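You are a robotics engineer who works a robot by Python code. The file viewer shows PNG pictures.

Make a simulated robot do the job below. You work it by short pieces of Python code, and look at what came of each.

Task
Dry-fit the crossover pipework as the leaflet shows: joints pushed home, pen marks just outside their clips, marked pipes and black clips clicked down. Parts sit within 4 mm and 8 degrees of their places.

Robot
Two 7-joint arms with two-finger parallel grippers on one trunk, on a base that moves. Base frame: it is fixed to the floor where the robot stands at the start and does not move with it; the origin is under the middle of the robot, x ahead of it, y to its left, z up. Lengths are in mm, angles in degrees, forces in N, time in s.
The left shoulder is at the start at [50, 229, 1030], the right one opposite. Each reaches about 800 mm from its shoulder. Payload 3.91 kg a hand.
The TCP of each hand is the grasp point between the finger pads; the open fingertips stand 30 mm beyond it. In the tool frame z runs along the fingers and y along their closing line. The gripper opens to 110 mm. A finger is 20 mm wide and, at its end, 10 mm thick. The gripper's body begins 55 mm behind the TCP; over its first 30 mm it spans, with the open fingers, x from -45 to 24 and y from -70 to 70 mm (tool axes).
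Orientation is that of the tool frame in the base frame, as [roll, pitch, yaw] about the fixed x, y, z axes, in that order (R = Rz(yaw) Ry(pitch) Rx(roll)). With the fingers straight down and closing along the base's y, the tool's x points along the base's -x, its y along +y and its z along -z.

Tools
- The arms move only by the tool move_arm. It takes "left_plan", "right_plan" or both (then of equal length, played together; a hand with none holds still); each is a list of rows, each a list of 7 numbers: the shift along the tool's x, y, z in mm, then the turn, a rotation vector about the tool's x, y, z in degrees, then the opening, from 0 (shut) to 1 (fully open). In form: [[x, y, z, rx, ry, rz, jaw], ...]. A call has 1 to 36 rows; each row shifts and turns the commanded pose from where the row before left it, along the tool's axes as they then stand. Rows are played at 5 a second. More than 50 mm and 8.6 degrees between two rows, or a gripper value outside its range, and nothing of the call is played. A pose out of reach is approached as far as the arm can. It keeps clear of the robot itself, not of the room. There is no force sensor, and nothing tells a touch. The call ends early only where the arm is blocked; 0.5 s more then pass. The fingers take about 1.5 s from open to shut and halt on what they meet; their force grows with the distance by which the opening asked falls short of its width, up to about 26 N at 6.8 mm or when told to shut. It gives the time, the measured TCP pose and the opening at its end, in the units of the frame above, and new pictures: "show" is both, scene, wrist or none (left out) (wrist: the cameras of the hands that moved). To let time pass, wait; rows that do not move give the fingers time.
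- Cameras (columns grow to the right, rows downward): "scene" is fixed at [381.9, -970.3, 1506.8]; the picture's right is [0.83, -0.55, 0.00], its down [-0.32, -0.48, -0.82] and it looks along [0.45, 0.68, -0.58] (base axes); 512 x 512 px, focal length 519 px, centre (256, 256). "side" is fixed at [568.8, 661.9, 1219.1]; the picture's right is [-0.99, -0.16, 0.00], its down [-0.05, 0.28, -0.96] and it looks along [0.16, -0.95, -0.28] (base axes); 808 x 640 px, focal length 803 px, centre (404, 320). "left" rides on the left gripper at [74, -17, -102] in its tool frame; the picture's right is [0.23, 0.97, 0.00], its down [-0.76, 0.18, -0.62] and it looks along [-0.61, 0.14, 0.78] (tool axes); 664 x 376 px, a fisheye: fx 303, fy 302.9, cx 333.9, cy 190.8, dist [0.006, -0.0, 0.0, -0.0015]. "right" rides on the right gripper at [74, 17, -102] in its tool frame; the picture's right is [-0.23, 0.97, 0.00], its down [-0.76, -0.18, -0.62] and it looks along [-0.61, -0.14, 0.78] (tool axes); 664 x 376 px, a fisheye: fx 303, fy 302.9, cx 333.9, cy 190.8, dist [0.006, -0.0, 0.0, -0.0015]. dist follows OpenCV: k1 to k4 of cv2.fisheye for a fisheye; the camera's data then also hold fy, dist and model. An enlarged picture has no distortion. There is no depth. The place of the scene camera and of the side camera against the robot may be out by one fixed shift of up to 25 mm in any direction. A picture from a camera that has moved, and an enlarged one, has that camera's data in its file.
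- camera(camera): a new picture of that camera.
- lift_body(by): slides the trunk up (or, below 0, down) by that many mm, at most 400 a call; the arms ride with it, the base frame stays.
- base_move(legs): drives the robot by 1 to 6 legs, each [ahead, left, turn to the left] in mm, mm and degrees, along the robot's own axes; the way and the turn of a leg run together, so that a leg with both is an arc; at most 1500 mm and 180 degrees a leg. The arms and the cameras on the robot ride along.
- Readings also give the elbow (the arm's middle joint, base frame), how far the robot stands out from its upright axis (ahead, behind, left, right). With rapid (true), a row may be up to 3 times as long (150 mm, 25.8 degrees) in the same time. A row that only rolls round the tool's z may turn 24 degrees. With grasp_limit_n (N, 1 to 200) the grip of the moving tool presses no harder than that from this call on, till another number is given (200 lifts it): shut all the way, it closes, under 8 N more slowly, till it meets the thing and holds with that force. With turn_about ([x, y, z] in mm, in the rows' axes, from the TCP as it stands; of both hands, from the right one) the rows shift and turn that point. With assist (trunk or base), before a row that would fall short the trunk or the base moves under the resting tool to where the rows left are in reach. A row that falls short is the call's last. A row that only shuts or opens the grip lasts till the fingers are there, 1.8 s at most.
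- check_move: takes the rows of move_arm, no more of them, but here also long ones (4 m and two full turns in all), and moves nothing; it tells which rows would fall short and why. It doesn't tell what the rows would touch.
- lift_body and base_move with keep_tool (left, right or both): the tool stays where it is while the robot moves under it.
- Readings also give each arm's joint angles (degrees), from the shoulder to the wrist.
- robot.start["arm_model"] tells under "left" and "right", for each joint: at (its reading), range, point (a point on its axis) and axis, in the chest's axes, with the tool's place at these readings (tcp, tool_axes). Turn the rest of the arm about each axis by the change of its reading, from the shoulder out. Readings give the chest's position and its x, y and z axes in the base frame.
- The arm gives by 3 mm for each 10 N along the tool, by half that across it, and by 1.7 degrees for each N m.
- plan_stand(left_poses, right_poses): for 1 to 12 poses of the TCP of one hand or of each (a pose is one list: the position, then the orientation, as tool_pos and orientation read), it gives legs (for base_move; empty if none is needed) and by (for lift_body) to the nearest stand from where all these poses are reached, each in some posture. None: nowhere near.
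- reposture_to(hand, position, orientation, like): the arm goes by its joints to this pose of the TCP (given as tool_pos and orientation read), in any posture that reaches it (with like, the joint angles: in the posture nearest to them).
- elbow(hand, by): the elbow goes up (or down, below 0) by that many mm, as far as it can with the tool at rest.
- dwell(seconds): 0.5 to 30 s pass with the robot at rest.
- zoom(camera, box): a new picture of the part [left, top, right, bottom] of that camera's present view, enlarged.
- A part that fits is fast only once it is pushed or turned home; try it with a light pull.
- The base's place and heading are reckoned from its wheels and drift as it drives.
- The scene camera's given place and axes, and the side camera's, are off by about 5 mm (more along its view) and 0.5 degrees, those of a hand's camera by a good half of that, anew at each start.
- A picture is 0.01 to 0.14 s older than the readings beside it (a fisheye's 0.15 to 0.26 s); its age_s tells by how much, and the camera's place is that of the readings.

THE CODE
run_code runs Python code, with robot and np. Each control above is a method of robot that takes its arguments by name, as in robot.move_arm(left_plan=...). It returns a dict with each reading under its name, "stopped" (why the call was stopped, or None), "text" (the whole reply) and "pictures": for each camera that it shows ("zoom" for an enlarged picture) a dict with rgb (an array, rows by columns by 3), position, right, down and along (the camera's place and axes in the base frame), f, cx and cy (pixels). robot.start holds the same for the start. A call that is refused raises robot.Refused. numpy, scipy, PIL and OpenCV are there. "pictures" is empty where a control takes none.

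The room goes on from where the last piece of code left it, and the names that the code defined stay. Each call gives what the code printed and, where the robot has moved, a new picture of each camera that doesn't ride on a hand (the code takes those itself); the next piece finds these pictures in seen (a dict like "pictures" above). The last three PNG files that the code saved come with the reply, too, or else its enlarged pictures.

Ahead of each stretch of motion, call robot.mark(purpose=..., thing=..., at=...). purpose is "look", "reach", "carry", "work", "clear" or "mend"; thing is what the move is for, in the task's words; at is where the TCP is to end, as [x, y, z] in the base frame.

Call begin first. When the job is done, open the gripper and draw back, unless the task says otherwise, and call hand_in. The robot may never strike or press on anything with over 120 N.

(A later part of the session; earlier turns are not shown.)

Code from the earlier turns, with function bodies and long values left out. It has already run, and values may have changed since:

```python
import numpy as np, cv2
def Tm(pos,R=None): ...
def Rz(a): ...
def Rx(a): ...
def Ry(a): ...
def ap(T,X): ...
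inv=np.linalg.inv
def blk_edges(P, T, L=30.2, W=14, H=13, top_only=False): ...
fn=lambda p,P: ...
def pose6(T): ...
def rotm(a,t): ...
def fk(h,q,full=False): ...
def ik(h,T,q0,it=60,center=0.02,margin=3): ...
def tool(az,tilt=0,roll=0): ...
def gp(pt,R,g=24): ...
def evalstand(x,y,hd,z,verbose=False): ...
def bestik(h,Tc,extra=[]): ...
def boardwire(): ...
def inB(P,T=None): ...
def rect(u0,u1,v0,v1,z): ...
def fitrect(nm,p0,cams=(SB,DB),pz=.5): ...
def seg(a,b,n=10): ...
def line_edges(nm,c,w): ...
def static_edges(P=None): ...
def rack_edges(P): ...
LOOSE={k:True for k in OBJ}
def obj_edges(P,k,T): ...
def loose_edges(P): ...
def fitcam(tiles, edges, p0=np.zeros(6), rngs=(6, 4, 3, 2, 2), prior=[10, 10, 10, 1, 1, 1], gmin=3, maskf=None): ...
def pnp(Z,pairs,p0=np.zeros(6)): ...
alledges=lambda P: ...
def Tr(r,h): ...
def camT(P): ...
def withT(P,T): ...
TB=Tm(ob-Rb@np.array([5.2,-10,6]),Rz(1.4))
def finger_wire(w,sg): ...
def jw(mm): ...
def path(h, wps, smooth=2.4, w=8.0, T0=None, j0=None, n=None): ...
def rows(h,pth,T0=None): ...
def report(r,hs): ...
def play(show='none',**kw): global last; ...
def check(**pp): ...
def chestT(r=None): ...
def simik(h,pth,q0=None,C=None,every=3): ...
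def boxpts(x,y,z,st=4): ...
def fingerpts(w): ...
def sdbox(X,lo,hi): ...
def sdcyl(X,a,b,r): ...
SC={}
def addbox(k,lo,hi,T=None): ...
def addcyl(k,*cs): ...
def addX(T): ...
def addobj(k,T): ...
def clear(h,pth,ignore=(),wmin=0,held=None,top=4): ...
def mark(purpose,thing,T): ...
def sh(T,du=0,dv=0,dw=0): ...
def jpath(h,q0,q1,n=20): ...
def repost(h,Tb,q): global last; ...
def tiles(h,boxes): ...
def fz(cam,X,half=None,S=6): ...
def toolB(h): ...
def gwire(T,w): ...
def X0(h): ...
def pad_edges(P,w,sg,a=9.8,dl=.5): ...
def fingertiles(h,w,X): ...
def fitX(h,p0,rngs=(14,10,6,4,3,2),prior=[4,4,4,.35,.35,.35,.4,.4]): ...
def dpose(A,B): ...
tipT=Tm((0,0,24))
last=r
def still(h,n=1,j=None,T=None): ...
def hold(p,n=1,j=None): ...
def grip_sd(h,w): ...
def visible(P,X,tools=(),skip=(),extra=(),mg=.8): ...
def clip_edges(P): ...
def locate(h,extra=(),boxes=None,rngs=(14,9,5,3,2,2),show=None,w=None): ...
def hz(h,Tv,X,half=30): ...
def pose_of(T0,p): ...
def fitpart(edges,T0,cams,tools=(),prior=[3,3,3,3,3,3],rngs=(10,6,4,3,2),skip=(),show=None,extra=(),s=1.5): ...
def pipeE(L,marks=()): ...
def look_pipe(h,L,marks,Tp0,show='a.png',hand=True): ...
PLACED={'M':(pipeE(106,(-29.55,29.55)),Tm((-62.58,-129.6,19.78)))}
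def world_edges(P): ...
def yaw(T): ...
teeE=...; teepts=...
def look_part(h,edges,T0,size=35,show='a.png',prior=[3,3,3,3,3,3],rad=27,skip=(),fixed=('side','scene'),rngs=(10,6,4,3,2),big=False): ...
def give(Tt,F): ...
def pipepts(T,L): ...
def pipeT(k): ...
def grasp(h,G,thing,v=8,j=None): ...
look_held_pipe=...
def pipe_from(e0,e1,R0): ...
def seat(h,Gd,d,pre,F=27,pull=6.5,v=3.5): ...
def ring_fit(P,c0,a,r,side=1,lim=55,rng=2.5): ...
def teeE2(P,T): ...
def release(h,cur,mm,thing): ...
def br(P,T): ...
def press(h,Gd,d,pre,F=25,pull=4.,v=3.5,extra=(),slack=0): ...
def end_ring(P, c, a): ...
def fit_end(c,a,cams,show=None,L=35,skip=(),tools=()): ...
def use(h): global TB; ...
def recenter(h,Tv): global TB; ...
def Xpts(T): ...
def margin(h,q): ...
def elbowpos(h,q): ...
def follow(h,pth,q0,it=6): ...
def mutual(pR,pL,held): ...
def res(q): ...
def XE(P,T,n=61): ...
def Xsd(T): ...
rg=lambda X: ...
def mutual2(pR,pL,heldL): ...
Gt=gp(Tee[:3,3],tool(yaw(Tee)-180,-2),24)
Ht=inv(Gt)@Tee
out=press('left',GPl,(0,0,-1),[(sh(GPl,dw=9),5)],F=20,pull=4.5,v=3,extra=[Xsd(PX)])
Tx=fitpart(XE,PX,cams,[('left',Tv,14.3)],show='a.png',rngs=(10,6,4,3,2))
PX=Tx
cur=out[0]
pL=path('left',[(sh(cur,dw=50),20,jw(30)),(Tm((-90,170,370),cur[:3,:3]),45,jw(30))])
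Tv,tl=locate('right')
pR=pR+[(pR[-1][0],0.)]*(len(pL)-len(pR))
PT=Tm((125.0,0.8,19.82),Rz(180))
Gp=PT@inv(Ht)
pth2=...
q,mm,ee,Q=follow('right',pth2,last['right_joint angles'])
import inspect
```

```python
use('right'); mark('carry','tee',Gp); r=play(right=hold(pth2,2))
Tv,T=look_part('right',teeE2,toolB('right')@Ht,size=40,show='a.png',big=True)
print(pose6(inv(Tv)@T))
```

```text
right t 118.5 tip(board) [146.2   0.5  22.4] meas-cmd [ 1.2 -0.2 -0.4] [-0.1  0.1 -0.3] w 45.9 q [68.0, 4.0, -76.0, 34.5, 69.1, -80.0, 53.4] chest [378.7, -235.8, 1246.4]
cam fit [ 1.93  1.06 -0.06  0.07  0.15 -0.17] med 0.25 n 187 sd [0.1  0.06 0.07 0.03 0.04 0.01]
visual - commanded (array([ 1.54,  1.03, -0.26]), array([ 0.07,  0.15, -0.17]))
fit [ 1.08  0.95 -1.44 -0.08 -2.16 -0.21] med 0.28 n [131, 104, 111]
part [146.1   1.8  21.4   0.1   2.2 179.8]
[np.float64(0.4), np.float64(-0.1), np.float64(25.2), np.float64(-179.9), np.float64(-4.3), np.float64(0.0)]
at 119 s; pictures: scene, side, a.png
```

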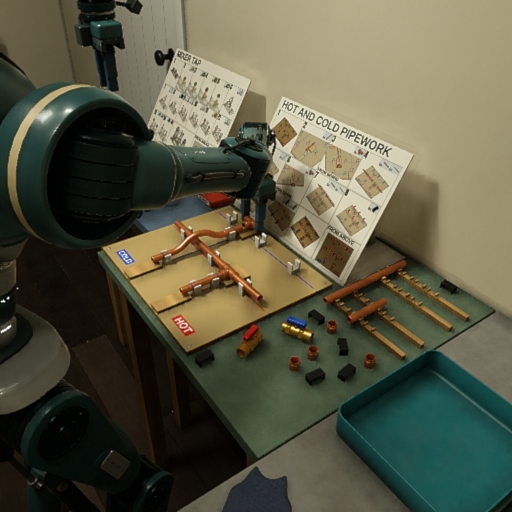

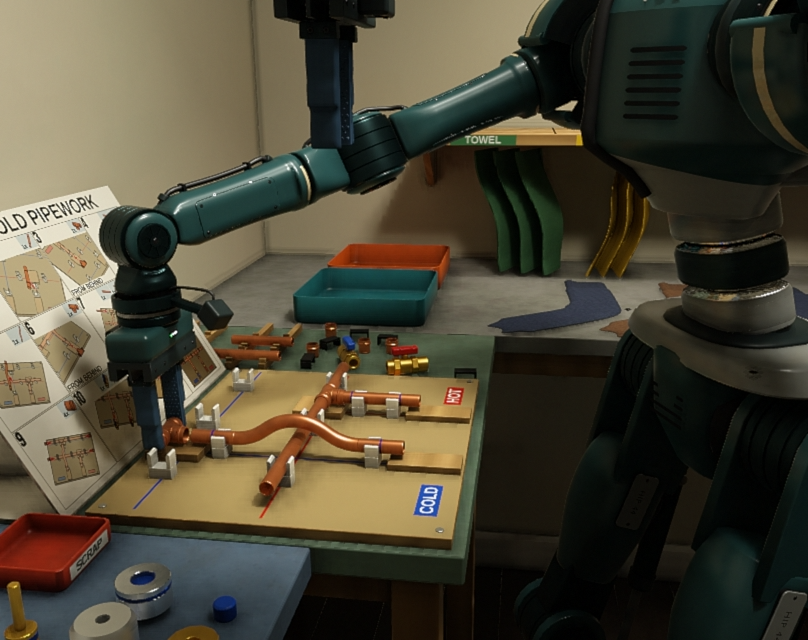

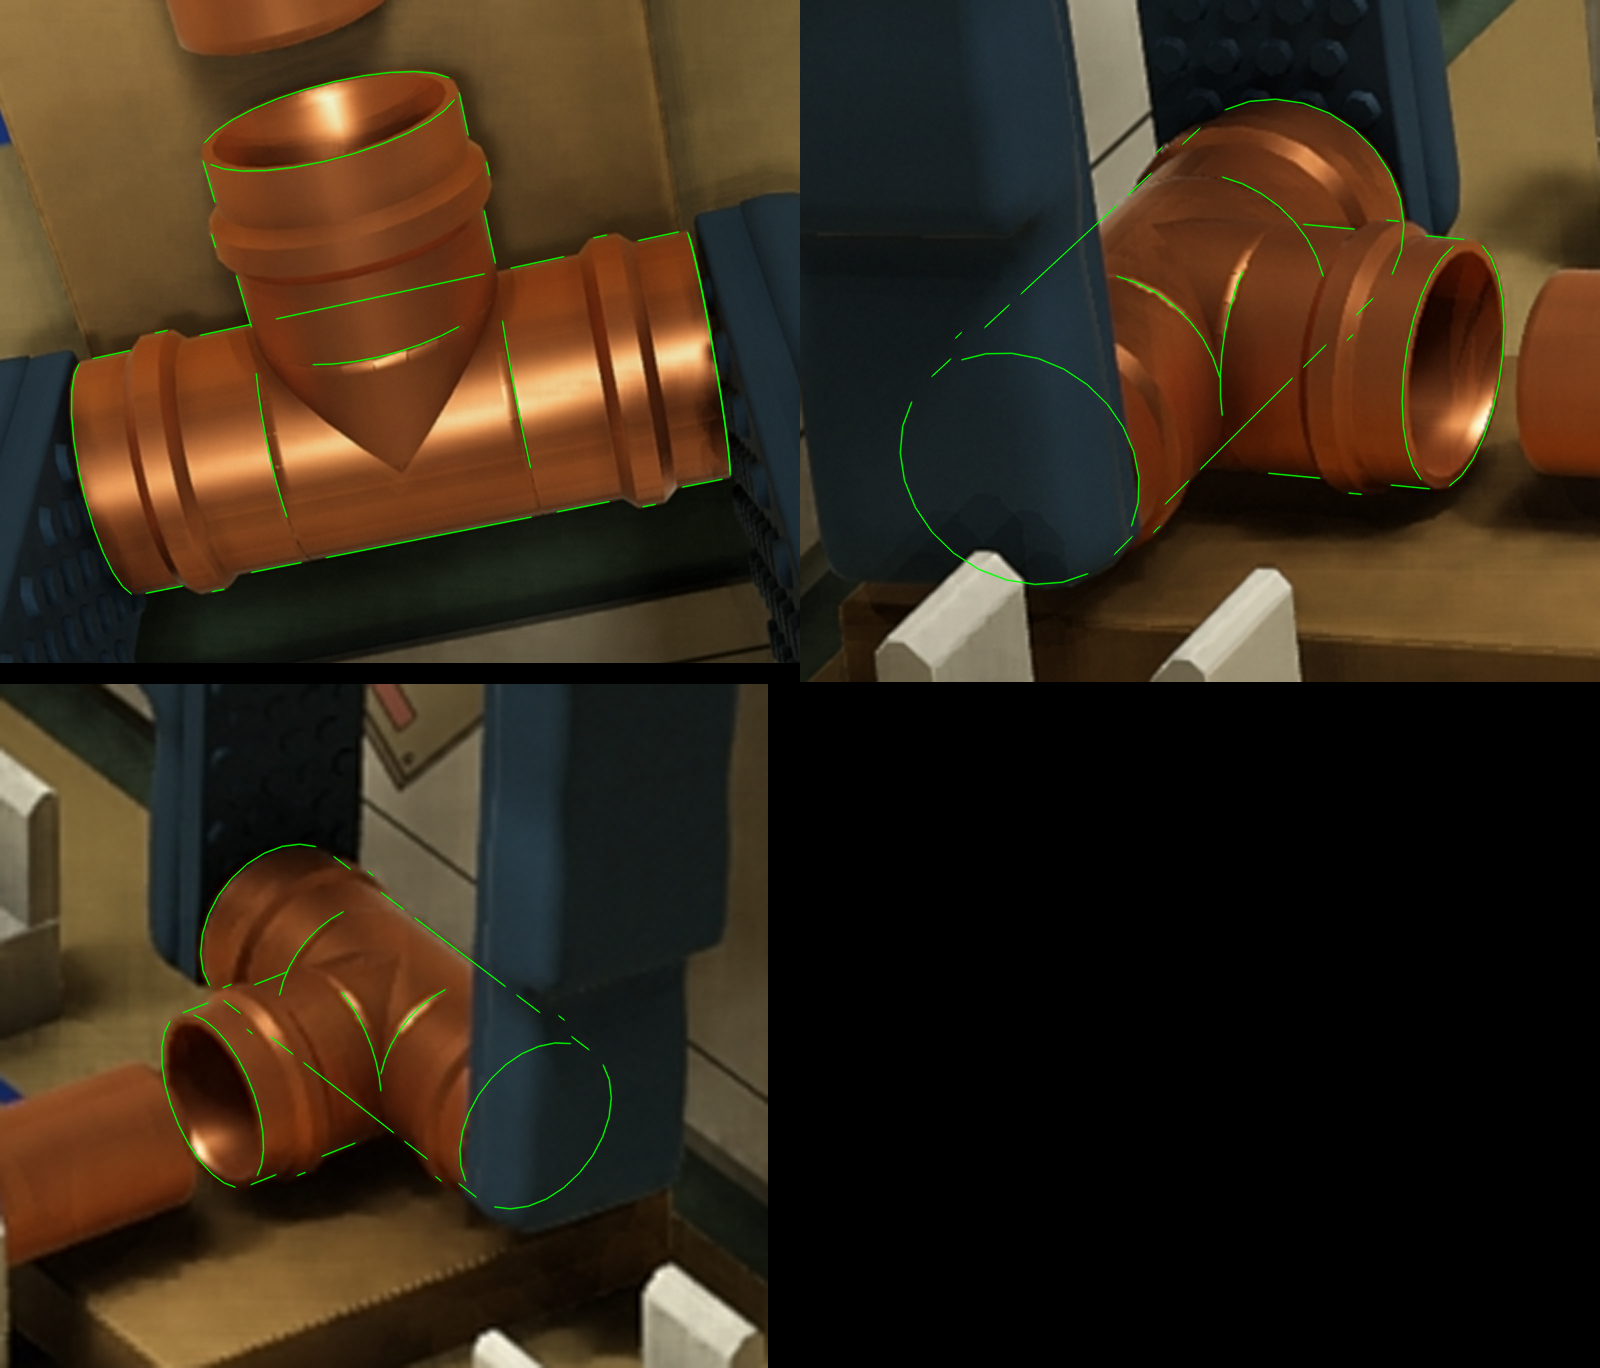

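```python
recenter('right',Tv); Ht=inv(Tv)@T
cams=[hz('right',Tv,(110,0.8,19.8),30),fz('side',(110,.8,19.8)),fz('scene',(110,.8,19.8))]
e=fit_end((115.8,0.8,19.85),(1,0,0),cams,show='a.png',L=14,skip=('X',),tools=[('right',Tv,46)]); print(e)
```

```text
shift [ 1.54  1.03 -0.26]
fit [-0.   0.   0.1  0.   0.   0. ] med 0.25 n [34, 34, 34]
[115.8    0.8   19.95]
at 119 s; pictures: a.png
```

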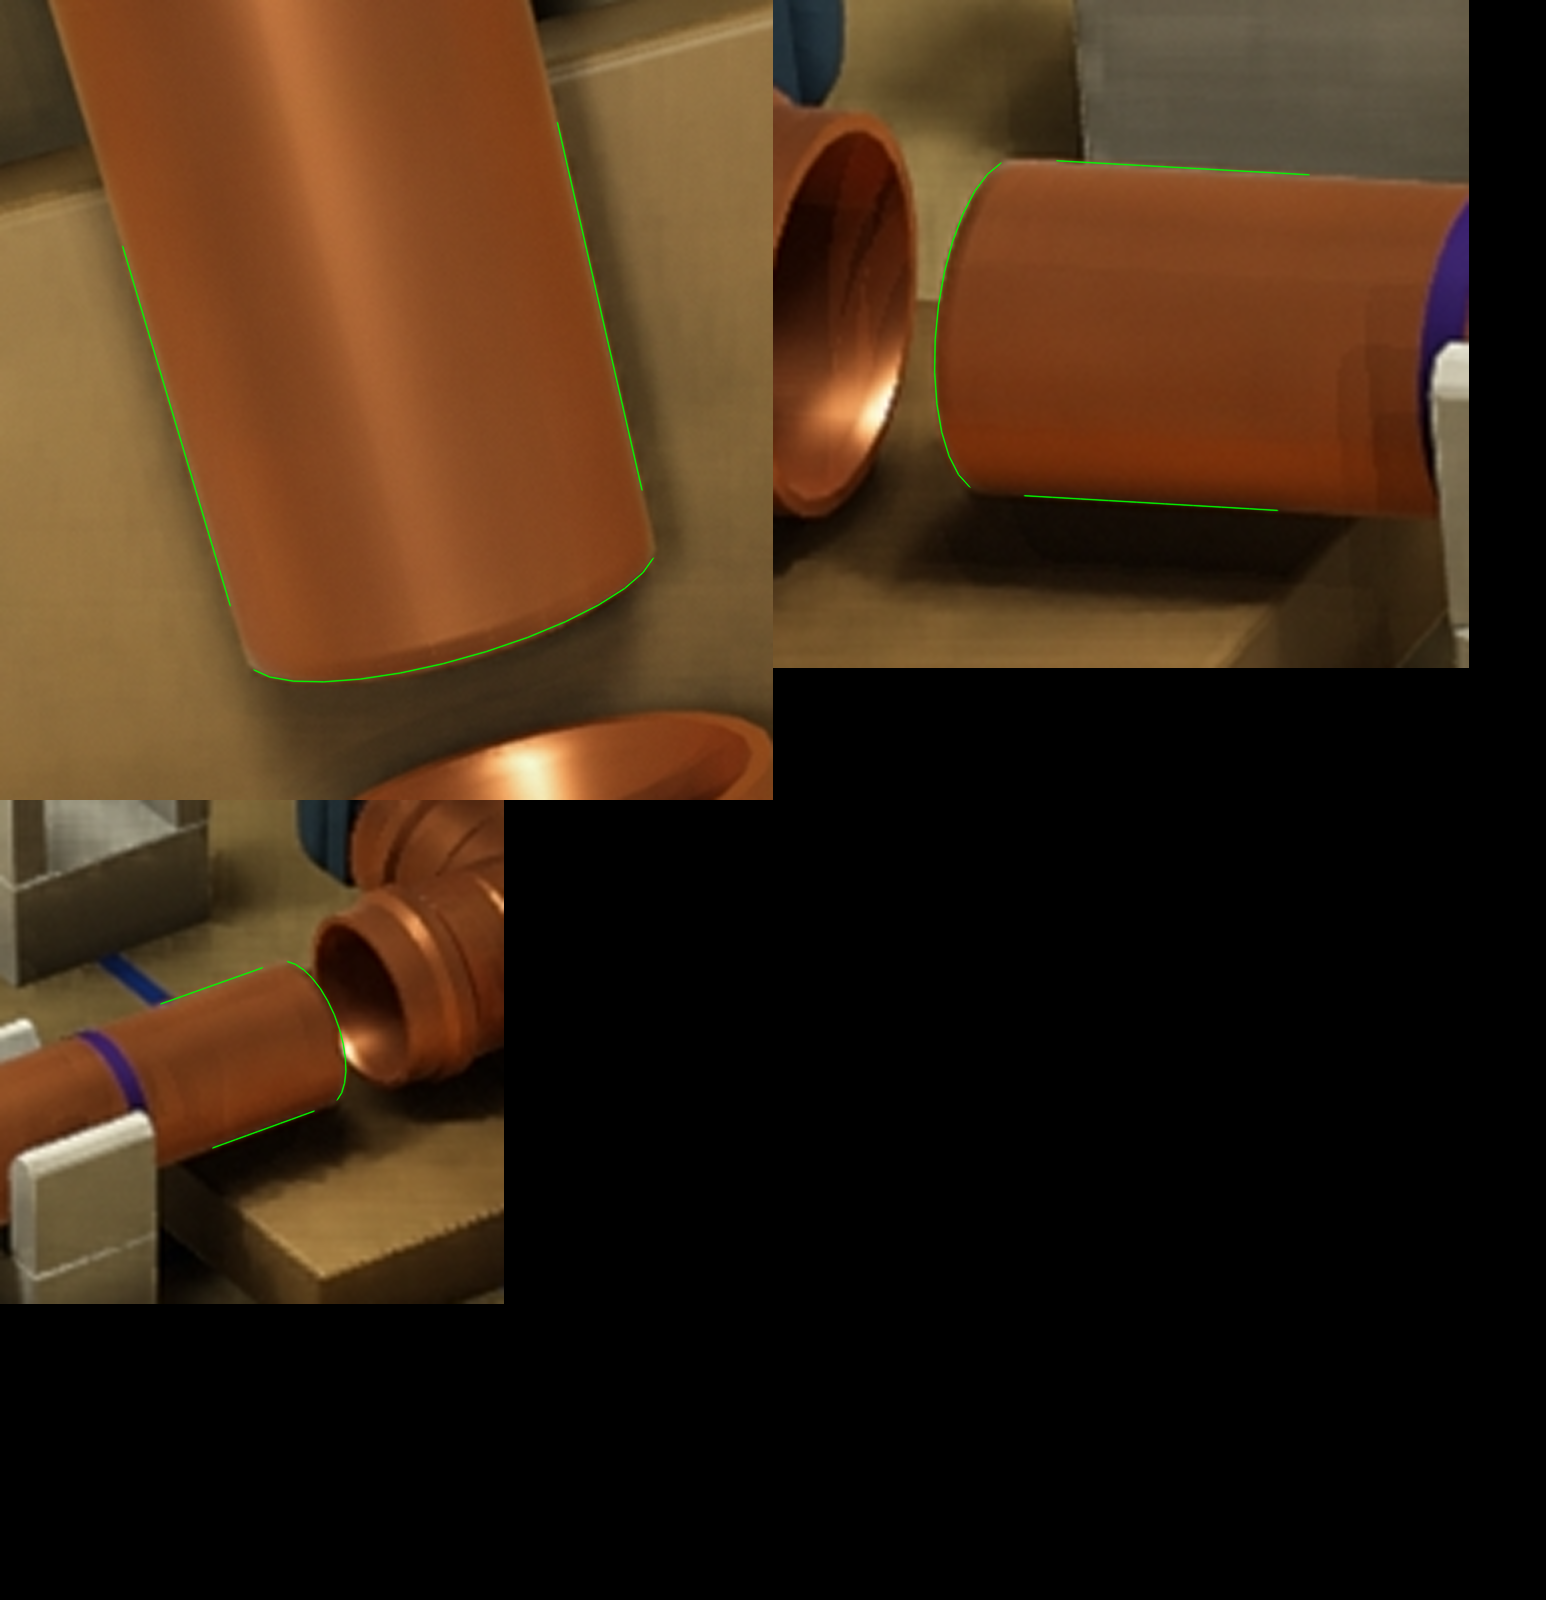

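```python
PT=Tm((125.0,0.8,19.9),Rz(180)); Gp=PT@inv(Ht); print(pose6(Gp))
clear('right',path('right',[(sh(Gp,du=17),2.5,0),(Gp,3,0)],smooth=1.2),wmin=46,ignore=('X',))
mark('work','tee',Gp)
ex=[lambda X:np.linalg.norm(X-PT[:3,3],axis=1)-30]
res=press('right',Gp,(-1,0,0),[(sh(Gp,du=17),2.5),(sh(Gp,du=11),3)],F=25,pull=4,extra=ex)
if res:
    Gh,T2=res
    T=fitpart(teeE2,PT,[hz('right',T2,PT[:3,3],40),fz('side',PT[:3,3]),fz('scene',PT[:3,3])],[('right',T2,46)],show='a.png',rngs=(10,6,4,3,2)); print(np.array(pose6(T)))
```

```text
[np.float64(127.3), np.float64(0.8), np.float64(45.0), np.float64(179.9), np.float64(-4.3), np.float64(-179.9)]
clearance: [('finger', 'bC', 4.9, 2), ('finger', 'board', 14.2, 2), ('finger', 'cL', 16.3, 0), ('finger', 'cM', 23.7, 8)]
right t 121.0 tip(board) [126.6   0.   21.9] meas-cmd [ 5.  -0.9  1.1] [ 0.06 -0.62 -0.56] w 45.9 q [66.2, 7.5, -75.3, 43.4, 69.1, -82.1, 58.2] chest [379.9, -235.8, 1246.9]
cam fit [ 3.05 -0.61  0.01  0.23 -0.46 -0.37] med 0.25 n 194 sd [0.1  0.05 0.04 0.02 0.04 0.01]
visual - commanded (array([ 4.02, -0.47,  0.45]), array([ 0.23, -0.46, -0.37]))
pushed: hand is 0.17 past the expected home, aim 4.19
right t 122.1 tip(board) [126.8   0.1  21.8] meas-cmd [ 0.9 -0.8  0.7] [-0.05  0.18 -0.45] w 45.9 q [66.4, 6.7, -75.1, 41.4, 69.5, -82.4, 56.9] chest [379.6, -235.4, 1245.9]
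cam fit [-0.26 -0.44  0.27  0.13  0.1  -0.23] med 0.25 n 200 sd [0.11 0.05 0.05 0.02 0.04 0.01]
visual - commanded (array([-0.56, -0.39,  0.12]), array([ 0.13,  0.1 , -0.23]))
pulled: hand came back 0.11 of 0.67 asked
fit [-0.02 -0.41  0.06  0.16  0.33 -0.24] med 0.24 n [108, 73, 91]
[125.    0.4  20.   -0.2  -0.3 179.8]
at 122 s; pictures: scene, side, a.png
```

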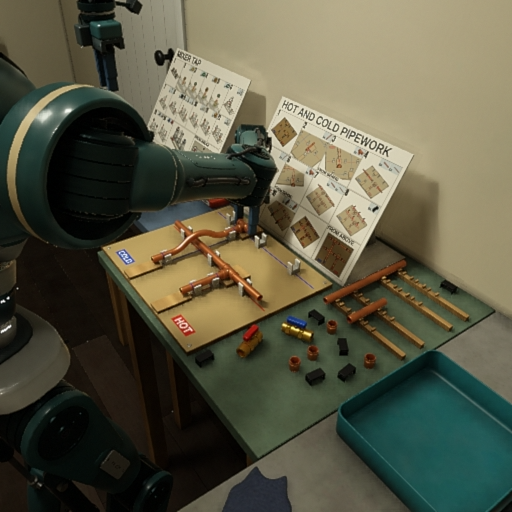

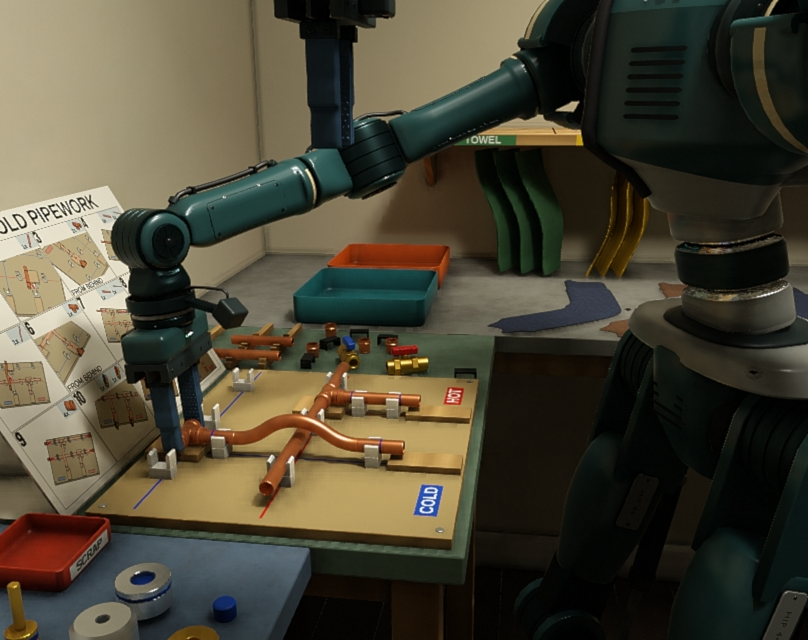

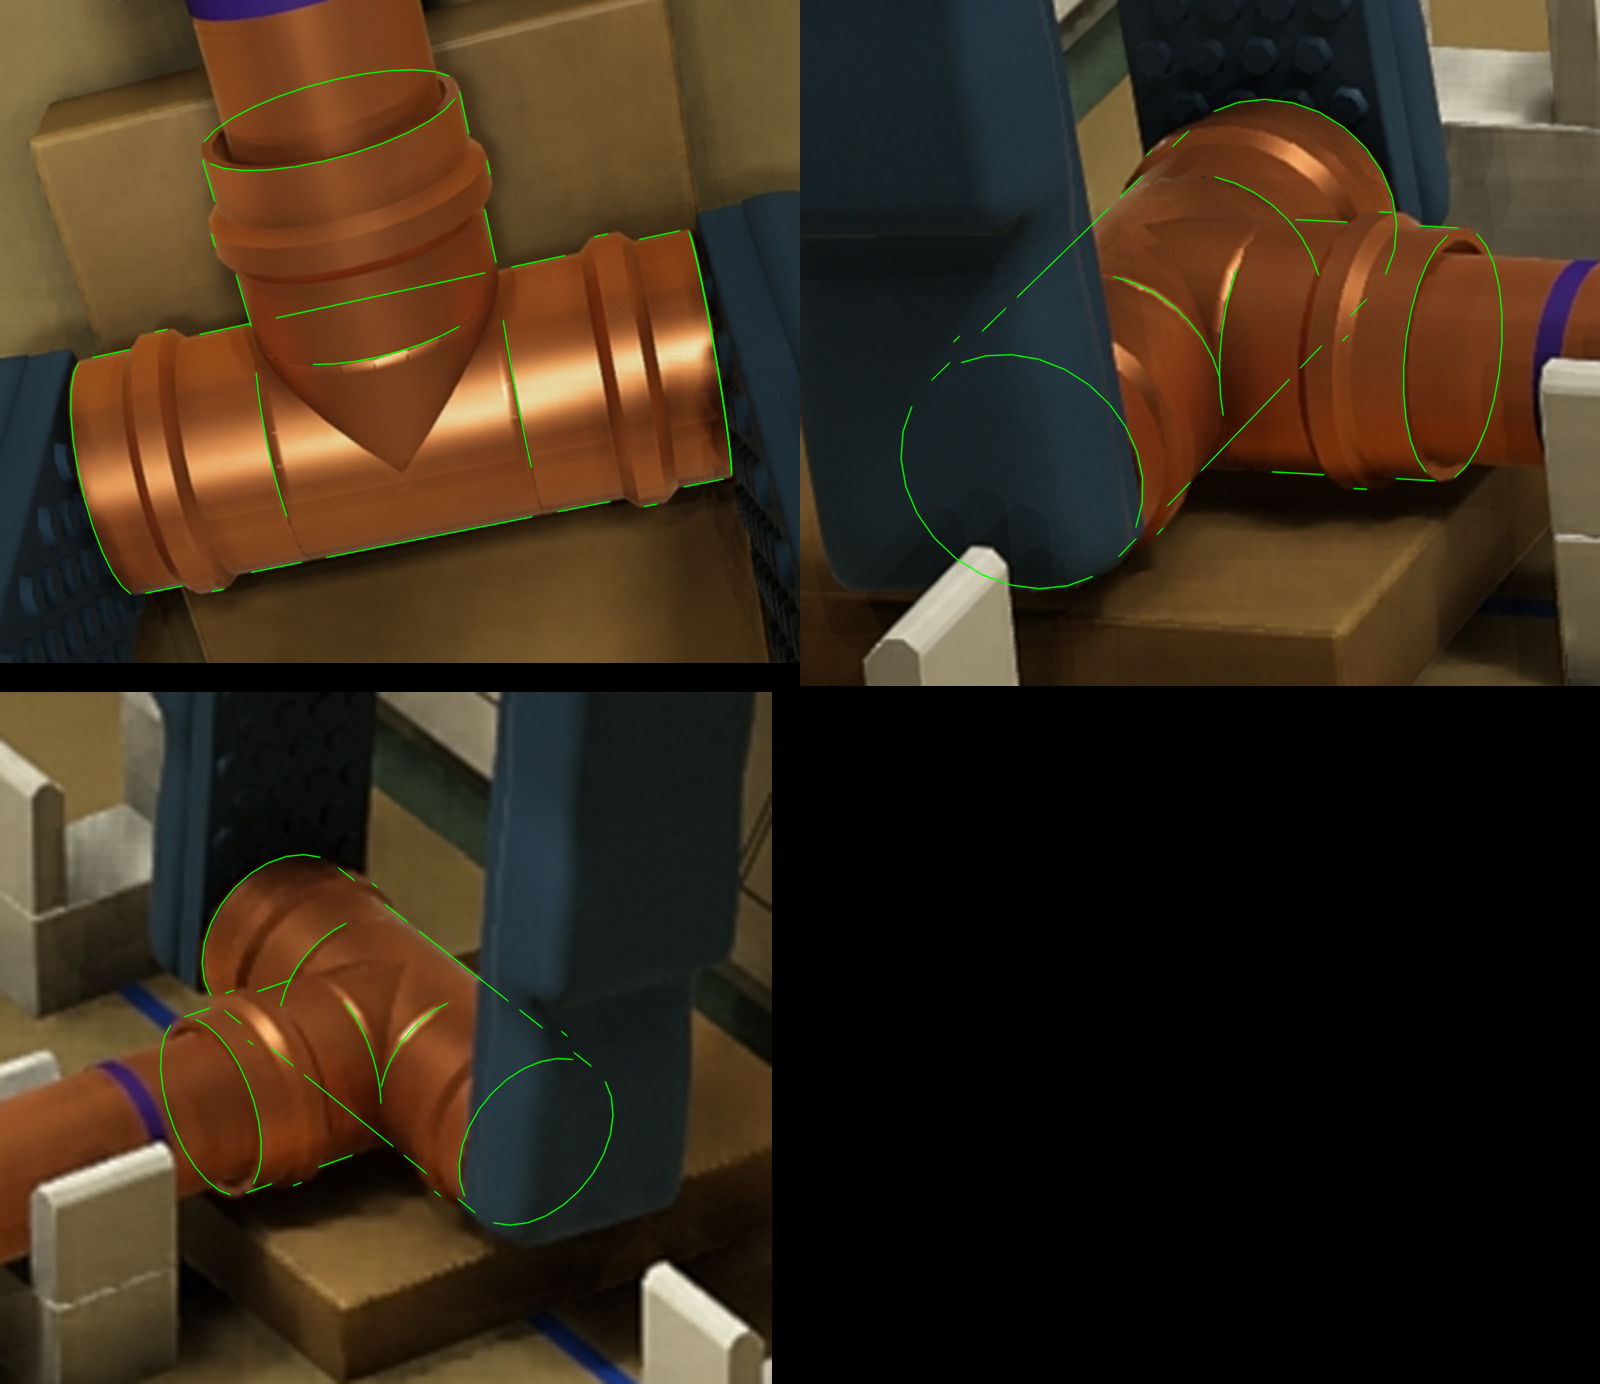

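```python
TeeC=T.copy()
import linecache
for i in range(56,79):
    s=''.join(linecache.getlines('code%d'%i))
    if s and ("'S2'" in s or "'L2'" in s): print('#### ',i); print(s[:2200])
```

```text
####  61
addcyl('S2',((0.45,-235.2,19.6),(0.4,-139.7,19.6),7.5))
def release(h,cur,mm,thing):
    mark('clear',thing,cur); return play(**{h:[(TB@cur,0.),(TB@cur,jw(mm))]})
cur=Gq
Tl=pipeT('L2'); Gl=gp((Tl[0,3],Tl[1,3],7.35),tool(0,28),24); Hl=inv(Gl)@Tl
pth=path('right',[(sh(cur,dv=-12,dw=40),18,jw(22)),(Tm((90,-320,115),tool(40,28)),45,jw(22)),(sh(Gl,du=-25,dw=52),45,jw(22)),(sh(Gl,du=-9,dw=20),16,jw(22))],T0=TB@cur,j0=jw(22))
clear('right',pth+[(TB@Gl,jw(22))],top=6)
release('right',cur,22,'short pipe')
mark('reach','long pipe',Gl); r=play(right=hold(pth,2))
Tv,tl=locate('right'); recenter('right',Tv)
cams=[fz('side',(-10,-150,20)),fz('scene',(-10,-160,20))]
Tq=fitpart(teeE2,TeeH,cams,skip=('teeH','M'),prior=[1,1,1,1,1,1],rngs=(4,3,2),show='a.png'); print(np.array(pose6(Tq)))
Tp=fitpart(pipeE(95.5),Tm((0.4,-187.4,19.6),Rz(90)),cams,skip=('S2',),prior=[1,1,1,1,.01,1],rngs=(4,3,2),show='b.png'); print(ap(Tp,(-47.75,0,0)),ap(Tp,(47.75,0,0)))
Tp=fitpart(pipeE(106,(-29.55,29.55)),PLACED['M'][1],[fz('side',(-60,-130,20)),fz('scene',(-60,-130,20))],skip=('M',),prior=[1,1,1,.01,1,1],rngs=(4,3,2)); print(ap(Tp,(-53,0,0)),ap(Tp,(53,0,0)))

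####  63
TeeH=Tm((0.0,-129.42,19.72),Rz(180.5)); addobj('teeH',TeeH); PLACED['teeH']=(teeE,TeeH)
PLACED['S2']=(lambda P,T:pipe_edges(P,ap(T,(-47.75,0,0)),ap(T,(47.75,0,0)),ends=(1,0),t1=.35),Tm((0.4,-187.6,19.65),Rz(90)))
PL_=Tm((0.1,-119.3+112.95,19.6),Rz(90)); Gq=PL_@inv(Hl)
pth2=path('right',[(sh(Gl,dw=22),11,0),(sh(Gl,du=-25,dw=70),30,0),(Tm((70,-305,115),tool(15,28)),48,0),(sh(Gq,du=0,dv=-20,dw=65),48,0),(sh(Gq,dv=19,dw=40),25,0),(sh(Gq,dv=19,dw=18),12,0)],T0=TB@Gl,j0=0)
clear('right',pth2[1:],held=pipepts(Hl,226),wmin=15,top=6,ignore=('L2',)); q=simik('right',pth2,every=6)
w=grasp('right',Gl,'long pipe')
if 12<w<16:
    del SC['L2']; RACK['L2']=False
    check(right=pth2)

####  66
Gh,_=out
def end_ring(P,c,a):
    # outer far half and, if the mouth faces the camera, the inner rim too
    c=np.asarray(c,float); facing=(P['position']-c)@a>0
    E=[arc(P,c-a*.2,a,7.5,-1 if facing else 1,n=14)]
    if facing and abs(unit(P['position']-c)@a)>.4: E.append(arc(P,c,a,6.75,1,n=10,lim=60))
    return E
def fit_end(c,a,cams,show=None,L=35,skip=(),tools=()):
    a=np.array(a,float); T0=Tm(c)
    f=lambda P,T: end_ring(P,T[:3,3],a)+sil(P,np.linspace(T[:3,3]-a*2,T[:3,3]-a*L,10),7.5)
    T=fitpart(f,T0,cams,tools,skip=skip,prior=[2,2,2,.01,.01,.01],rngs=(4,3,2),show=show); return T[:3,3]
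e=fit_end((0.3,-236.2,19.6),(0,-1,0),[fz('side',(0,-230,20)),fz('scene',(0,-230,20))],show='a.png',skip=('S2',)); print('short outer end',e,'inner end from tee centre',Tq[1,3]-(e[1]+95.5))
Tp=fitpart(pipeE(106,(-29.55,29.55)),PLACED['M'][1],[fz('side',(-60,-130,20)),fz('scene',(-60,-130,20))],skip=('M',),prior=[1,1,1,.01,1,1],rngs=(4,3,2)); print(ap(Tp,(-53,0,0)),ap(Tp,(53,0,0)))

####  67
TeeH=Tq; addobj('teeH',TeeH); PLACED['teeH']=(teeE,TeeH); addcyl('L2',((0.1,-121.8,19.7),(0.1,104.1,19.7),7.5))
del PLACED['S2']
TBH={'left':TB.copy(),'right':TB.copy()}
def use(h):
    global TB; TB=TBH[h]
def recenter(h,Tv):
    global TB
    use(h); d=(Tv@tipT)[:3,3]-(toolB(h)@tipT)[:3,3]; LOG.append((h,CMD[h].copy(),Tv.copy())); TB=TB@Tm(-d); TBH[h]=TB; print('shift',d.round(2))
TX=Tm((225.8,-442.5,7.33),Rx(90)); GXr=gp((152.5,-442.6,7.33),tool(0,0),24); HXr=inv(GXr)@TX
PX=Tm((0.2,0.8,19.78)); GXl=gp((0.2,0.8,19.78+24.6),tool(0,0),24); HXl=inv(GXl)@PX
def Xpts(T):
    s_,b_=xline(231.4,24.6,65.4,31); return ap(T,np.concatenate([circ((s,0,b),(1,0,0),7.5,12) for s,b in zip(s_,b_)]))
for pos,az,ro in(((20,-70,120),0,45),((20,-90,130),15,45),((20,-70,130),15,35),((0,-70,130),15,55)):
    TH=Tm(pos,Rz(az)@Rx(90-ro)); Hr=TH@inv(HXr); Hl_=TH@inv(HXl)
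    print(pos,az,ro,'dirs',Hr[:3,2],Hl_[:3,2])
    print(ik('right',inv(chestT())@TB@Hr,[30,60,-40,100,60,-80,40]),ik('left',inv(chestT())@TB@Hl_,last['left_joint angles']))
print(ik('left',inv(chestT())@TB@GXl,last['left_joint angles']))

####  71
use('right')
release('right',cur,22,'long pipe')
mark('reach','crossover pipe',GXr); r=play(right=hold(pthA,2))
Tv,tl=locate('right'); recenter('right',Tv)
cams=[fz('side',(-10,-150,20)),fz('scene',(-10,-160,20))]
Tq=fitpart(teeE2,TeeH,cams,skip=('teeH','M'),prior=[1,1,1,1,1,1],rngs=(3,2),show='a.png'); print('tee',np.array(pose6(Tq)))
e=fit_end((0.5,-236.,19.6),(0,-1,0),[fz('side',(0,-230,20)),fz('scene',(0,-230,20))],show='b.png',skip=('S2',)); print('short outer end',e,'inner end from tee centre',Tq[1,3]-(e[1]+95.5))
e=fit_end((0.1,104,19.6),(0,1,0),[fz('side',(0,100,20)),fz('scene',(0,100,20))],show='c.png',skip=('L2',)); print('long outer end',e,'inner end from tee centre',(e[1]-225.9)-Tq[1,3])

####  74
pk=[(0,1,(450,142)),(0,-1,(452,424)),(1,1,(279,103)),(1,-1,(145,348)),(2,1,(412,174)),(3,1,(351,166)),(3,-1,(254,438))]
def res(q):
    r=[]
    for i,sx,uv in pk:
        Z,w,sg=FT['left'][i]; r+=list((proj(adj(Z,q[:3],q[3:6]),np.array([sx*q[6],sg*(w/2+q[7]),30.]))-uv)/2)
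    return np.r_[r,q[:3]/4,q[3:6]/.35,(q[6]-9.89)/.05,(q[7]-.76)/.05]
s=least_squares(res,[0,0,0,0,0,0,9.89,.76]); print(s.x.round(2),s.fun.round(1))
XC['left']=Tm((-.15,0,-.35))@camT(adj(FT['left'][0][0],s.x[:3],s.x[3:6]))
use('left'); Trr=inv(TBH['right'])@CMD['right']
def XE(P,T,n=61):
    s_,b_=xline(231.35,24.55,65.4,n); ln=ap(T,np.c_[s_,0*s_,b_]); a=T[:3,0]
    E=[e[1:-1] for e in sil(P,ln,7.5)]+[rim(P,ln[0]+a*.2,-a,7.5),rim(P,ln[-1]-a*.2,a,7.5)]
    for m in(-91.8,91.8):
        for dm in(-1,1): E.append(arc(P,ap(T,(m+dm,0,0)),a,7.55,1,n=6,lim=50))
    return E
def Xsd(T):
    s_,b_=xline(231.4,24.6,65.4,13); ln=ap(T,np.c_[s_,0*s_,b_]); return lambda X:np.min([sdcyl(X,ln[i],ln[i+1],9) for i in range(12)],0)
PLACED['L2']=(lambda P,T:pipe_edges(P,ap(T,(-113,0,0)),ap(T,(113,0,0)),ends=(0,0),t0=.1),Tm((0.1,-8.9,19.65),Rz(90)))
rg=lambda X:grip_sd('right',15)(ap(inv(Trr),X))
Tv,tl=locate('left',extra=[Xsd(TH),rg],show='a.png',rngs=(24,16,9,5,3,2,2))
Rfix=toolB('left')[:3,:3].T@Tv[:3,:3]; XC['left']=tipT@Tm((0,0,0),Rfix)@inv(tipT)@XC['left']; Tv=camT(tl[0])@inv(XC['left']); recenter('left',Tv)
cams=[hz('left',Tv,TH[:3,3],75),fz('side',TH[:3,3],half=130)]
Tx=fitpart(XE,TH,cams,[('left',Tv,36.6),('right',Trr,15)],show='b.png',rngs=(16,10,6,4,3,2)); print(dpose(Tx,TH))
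at 122 s; pictures: none, as the robot has not moved
```

```python
addobj('teeC',TeeC); PLACED['teeC']=(teeE,TeeC)
cur=Gh
Ts=pipeT('S1'); print(pose6(Ts))
Gs=gp((201,Ts[1,3],7.35+.3),tool(0,22),24); Hs=inv(Gs)@Ts
pthA=path('right',[(sh(cur,dw=35),16,jw(56)),(Tm((105,-60,110),tool(0,8)),45,jw(45)),(Tm((140,-330,115),tool(0,20)),48,jw(24)),(sh(Gs,du=-18,dw=45),35,jw(24)),(sh(Gs,du=-7,dw=18),15,jw(24))],T0=TB@cur,j0=jw(56))
clear('right',pthA+[(TB@Gs,jw(24)),(TB@Gs,jw(15))],top=8)
q=simik('right',pthA,every=4)
PS=Tm((125.45,10.0+47.75,19.65),Rz(90)); Gq=PS@inv(Hs)
pthB=path('right',[(sh(Gs,dw=22),11,0),(sh(Gs,du=-22,dw=65),30,0),(Tm((130,-300,115),tool(10,22)),48,0),(Tm((115,0,110),tool(75,22)),48,0),(sh(Gq,dv=19,dw=42),35,0),(sh(Gq,dv=19,dw=18),12,0)],T0=TB@Gs,j0=0)
clear('right',pthB[1:]+[(TB@sh(Gq,dv=19),0),(TB@Gq,0)],held=pipepts(Hs,95.5),wmin=15,top=8,ignore=('S1','cL','teeC'))
q2,mm,ee,Q=follow('right',pthA+[(TB@Gs,0)]+pthB+[(TB@Gq,0)],last['right_joint angles']); print(mm,ee); print(Q[::4].round())
```

```text
[np.float64(160.4), np.float64(-372.1), np.float64(7.4), np.float64(0.0), np.float64(0.0), np.float64(0.1)]
clearance: [('finger', 'S1', -0.1, 17), ('finger', 'stops185', 0.8, 16), ('finger', 'rail185', 2.6, 16), ('finger', 'teeC', 4.5, 1), ('finger', 'bC', 9.3, 0), ('finger', 'table', 10.5, 16), ('finger', 'cL', 12.0, 0), ('finger', 'board', 17.8, 0)]
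3 [ 67  18 -75  66  67 -87  68] e0
7 [ 63  52 -76 102  59 -81  73] e0
11 [ 54  74 -74 102  58 -62  59] e0
15 [ 49  70 -73  91  57 -55  54] e0
clearance: [('held', 'X', 2.7, 22), ('held', 'bC', 2.7, 22), ('held', 'stops135', 3.7, 0), ('held', 'stops185', 3.7, 0), ('finger', 'stops185', 4.1, 0), ('finger', 'rail185', 8.0, 0), ('held', 'rail135', 8.7, 0), ('held', 'rail185', 8.7, 0)]
22.886700640254702 1.3977559574147644e-12
[[ 66.   8. -75.  44.  69. -83.  58.]
 [ 67.  27. -76.  80.  64. -87.  74.]
 [ 61.  60. -75. 105.  58. -77.  70.]
 [ 51.  73. -73.  97.  57. -58.  56.]
 [ 46.  67. -70.  87.  56. -53.  53.]
 [ 45.  71. -65.  94.  57. -59.  53.]
 [ 49.  66. -63. 110.  55. -69.  49.]
 [ 56.  46. -67.  99.  58. -70.  24.]
 [ 63.  23. -71.  74.  67. -69.  -8.]
 [ 66.   1. -69.  39.  72. -65. -35.]]
at 122 s; pictures: none, as the robot has not moved
```

```python
tl_=16
Gs=gp((202.5,Ts[1,3],7.35+.3),tool(0,tl_),24); Hs=inv(Gs)@Ts
pthA=path('right',[(sh(cur,dw=35),16,jw(56)),(Tm((105,-60,110),tool(0,6)),45,jw(45)),(Tm((150,-340,115),tool(0,tl_)),48,jw(24)),(sh(Gs,du=-8,dw=45),35,jw(24)),(sh(Gs,du=-2,dw=18),15,jw(24))],T0=TB@cur,j0=jw(56))
clear('right',pthA+[(TB@Gs,jw(24))],top=8)
Gq=PS@inv(Hs)
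pthB=path('right',[(sh(Gs,dw=22),11,0),(sh(Gs,du=-22,dw=65),30,0),(Tm((130,-300,115),tool(10,tl_)),48,0),(Tm((115,0,110),tool(75,tl_)),48,0),(sh(Gq,dv=19,dw=42),35,0),(sh(Gq,dv=19,dw=18),12,0)],T0=TB@Gs,j0=0)
clear('right',pthB[1:],held=pipepts(Hs,95.5),wmin=15,top=8,ignore=('S1',))
q2,mm,ee,Q=follow('right',pthA+[(TB@Gs,0)]+pthB+[(TB@sh(Gq,dv=19),0),(TB@Gq,0)],last['right_joint angles']); print(mm,ee); print(Q[::4].round(),Q[-2:].round())
check(right=pthA+[(TB@Gs,0)]+pthB)
```

```text
clearance: [('finger', 'stops185', 2.5, 16), ('finger', 'rail185', 3.7, 16), ('finger', 'S1', 4.4, 16), ('finger', 'teeC', 4.5, 1), ('finger', 'bC', 9.3, 0), ('finger', 'table', 11.3, 16), ('finger', 'cL', 12.0, 0), ('finger', 'board', 17.8, 0)]
clearance: [('held', 'cL', 2.5, 20), ('held', 'stops185', 3.8, 0), ('held', 'stops135', 3.8, 0), ('finger', 'stops185', 5.1, 0), ('held', 'teeC', 5.6, 20), ('held', 'rail185', 8.8, 0), ('held', 'rail135', 8.8, 0), ('finger', 'rail185', 9.0, 0)]
12.572331193679334 4.14656156717852e-12
[[ 66.   8. -75.  44.  69. -83.  58.]
 [ 67.  27. -76.  79.  65. -88.  73.]
 [ 62.  59. -75. 101.  63. -79.  66.]
 [ 54.  70. -72.  90.  65. -63.  48.]
 [ 48.  65. -69.  82.  63. -58.  45.]
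 [ 48.  69. -65.  89.  64. -64.  46.]
 [ 52.  64. -64. 106.  61. -74.  46.]
 [ 59.  43. -69.  95.  62. -76.  22.]
 [ 66.  20. -73.  70.  68. -74.  -8.]
 [ 69.  -5. -71.  29.  71. -68. -36.]
 [ 65.  -2. -68.  33.  67. -67. -37.]] [[ 67. -10. -67.  18.  69. -64. -43.]
 [ 65.  -2. -68.  33.  67. -67. -37.]]
39 rows: every row is in reach
at 122 s; pictures: scene, side
```

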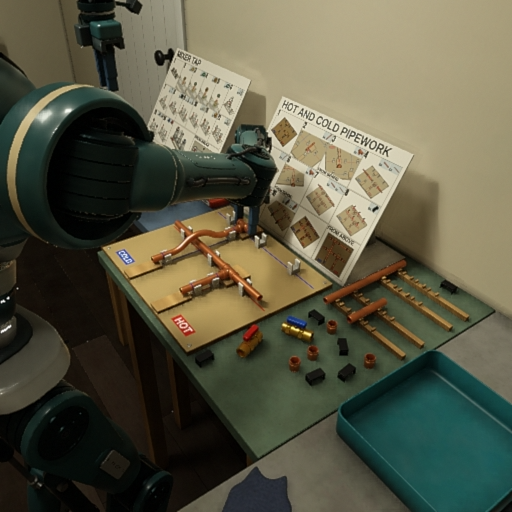

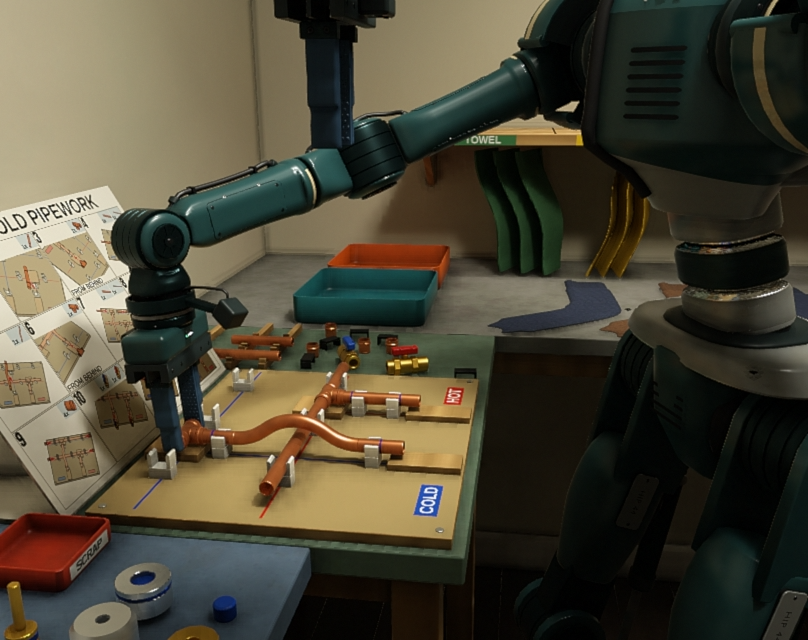

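```python
tl_=22
Gs=gp((203.3,Ts[1,3],7.35+.3),tool(0,tl_),24); Hs=inv(Gs)@Ts
pthA=path('right',[(sh(cur,dw=35),16,jw(56)),(Tm((105,-60,110),tool(0,8)),45,jw(45)),(Tm((150,-340,115),tool(0,tl_)),48,jw(24)),(sh(Gs,du=-10,dw=45),35,jw(24)),(sh(Gs,du=-3,dw=18),15,jw(24))],T0=TB@cur,j0=jw(56))
clear('right',pthA+[(TB@Gs,jw(24))],top=5)
release('right',cur,56,'tee')
mark('reach','short pipe',Gs); r=play(right=hold(pthA,2))
Tv,tl=locate('right'); recenter('right',Tv)
cams=[hz('right',Tv,(195,-372,7),45),fz('side',Ts[:3,3]),fz('scene',Ts[:3,3])]
Tp=fitpart(pipeE(95.5),Ts,cams,[('right',Tv,24)],skip=('S1',),prior=[2,2,1,.01,1,2],rngs=(6,4,3,2),show='a.png'); print(ap(Tp,(-47.75,0,0)),ap(Tp,(47.75,0,0)))
Tq=fitpart(teeE2,TeeC,[fz('side',TeeC[:3,3]),fz('scene',TeeC[:3,3])],skip=('teeC','X'),prior=[1,1,1,1,1,1],rngs=(4,3,2),show='b.png'); print(np.array(pose6(Tq)))
```

```text
clearance: [('finger', 'stops185', 2.9, 16), ('finger', 'S1', 4.4, 16), ('finger', 'teeC', 4.5, 1), ('finger', 'rail185', 4.9, 16), ('finger', 'bC', 9.3, 0)]
right t 123.1 tip(board) [126.5   0.3  19.7] meas-cmd [ 1.2 -0.6 -1.4] [-0.05  0.18 -0.25] w 56.0 q [66.4, 6.7, -75.1, 41.4, 69.4, -82.4, 56.7] chest [379.7, -235.5, 1245.9]
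right t 126.7 tip(board) [ 200.4 -373.7   26.2] meas-cmd [ 0.1 -1.6  0.5] [-0.1   0.2  -0.04] w 23.5 q [55.6, 69.0, -80.4, 88.6, 58.8, -52.9, 54.1] chest [377.8, -236.3, 1246.1]
cam fit [-0.27 -2.78  0.38  0.1   0.07  0.31] med 0.24 n 131 sd [0.18 0.14 0.17 0.06 0.09 0.02]
visual - commanded (array([-0.3 , -2.  ,  0.21]), array([0.1 , 0.07, 0.31]))
shift [-0.3  -2.    0.21]
fit [ 0.03  0.01 -0.02 -0.    0.06 -0.01] med 0.24 n [54, 71, 72]
[ 112.72 -372.16    7.38] [ 208.22 -372.01    7.27]
fit [ 0.34 -0.08 -0.18 -0.25 -0.4  -0.17] med 0.25 n [133, 10]
[125.3   0.3  19.8   0.1   0.1 179.6]
at 127 s; pictures: scene, side, a.png, b.png
```

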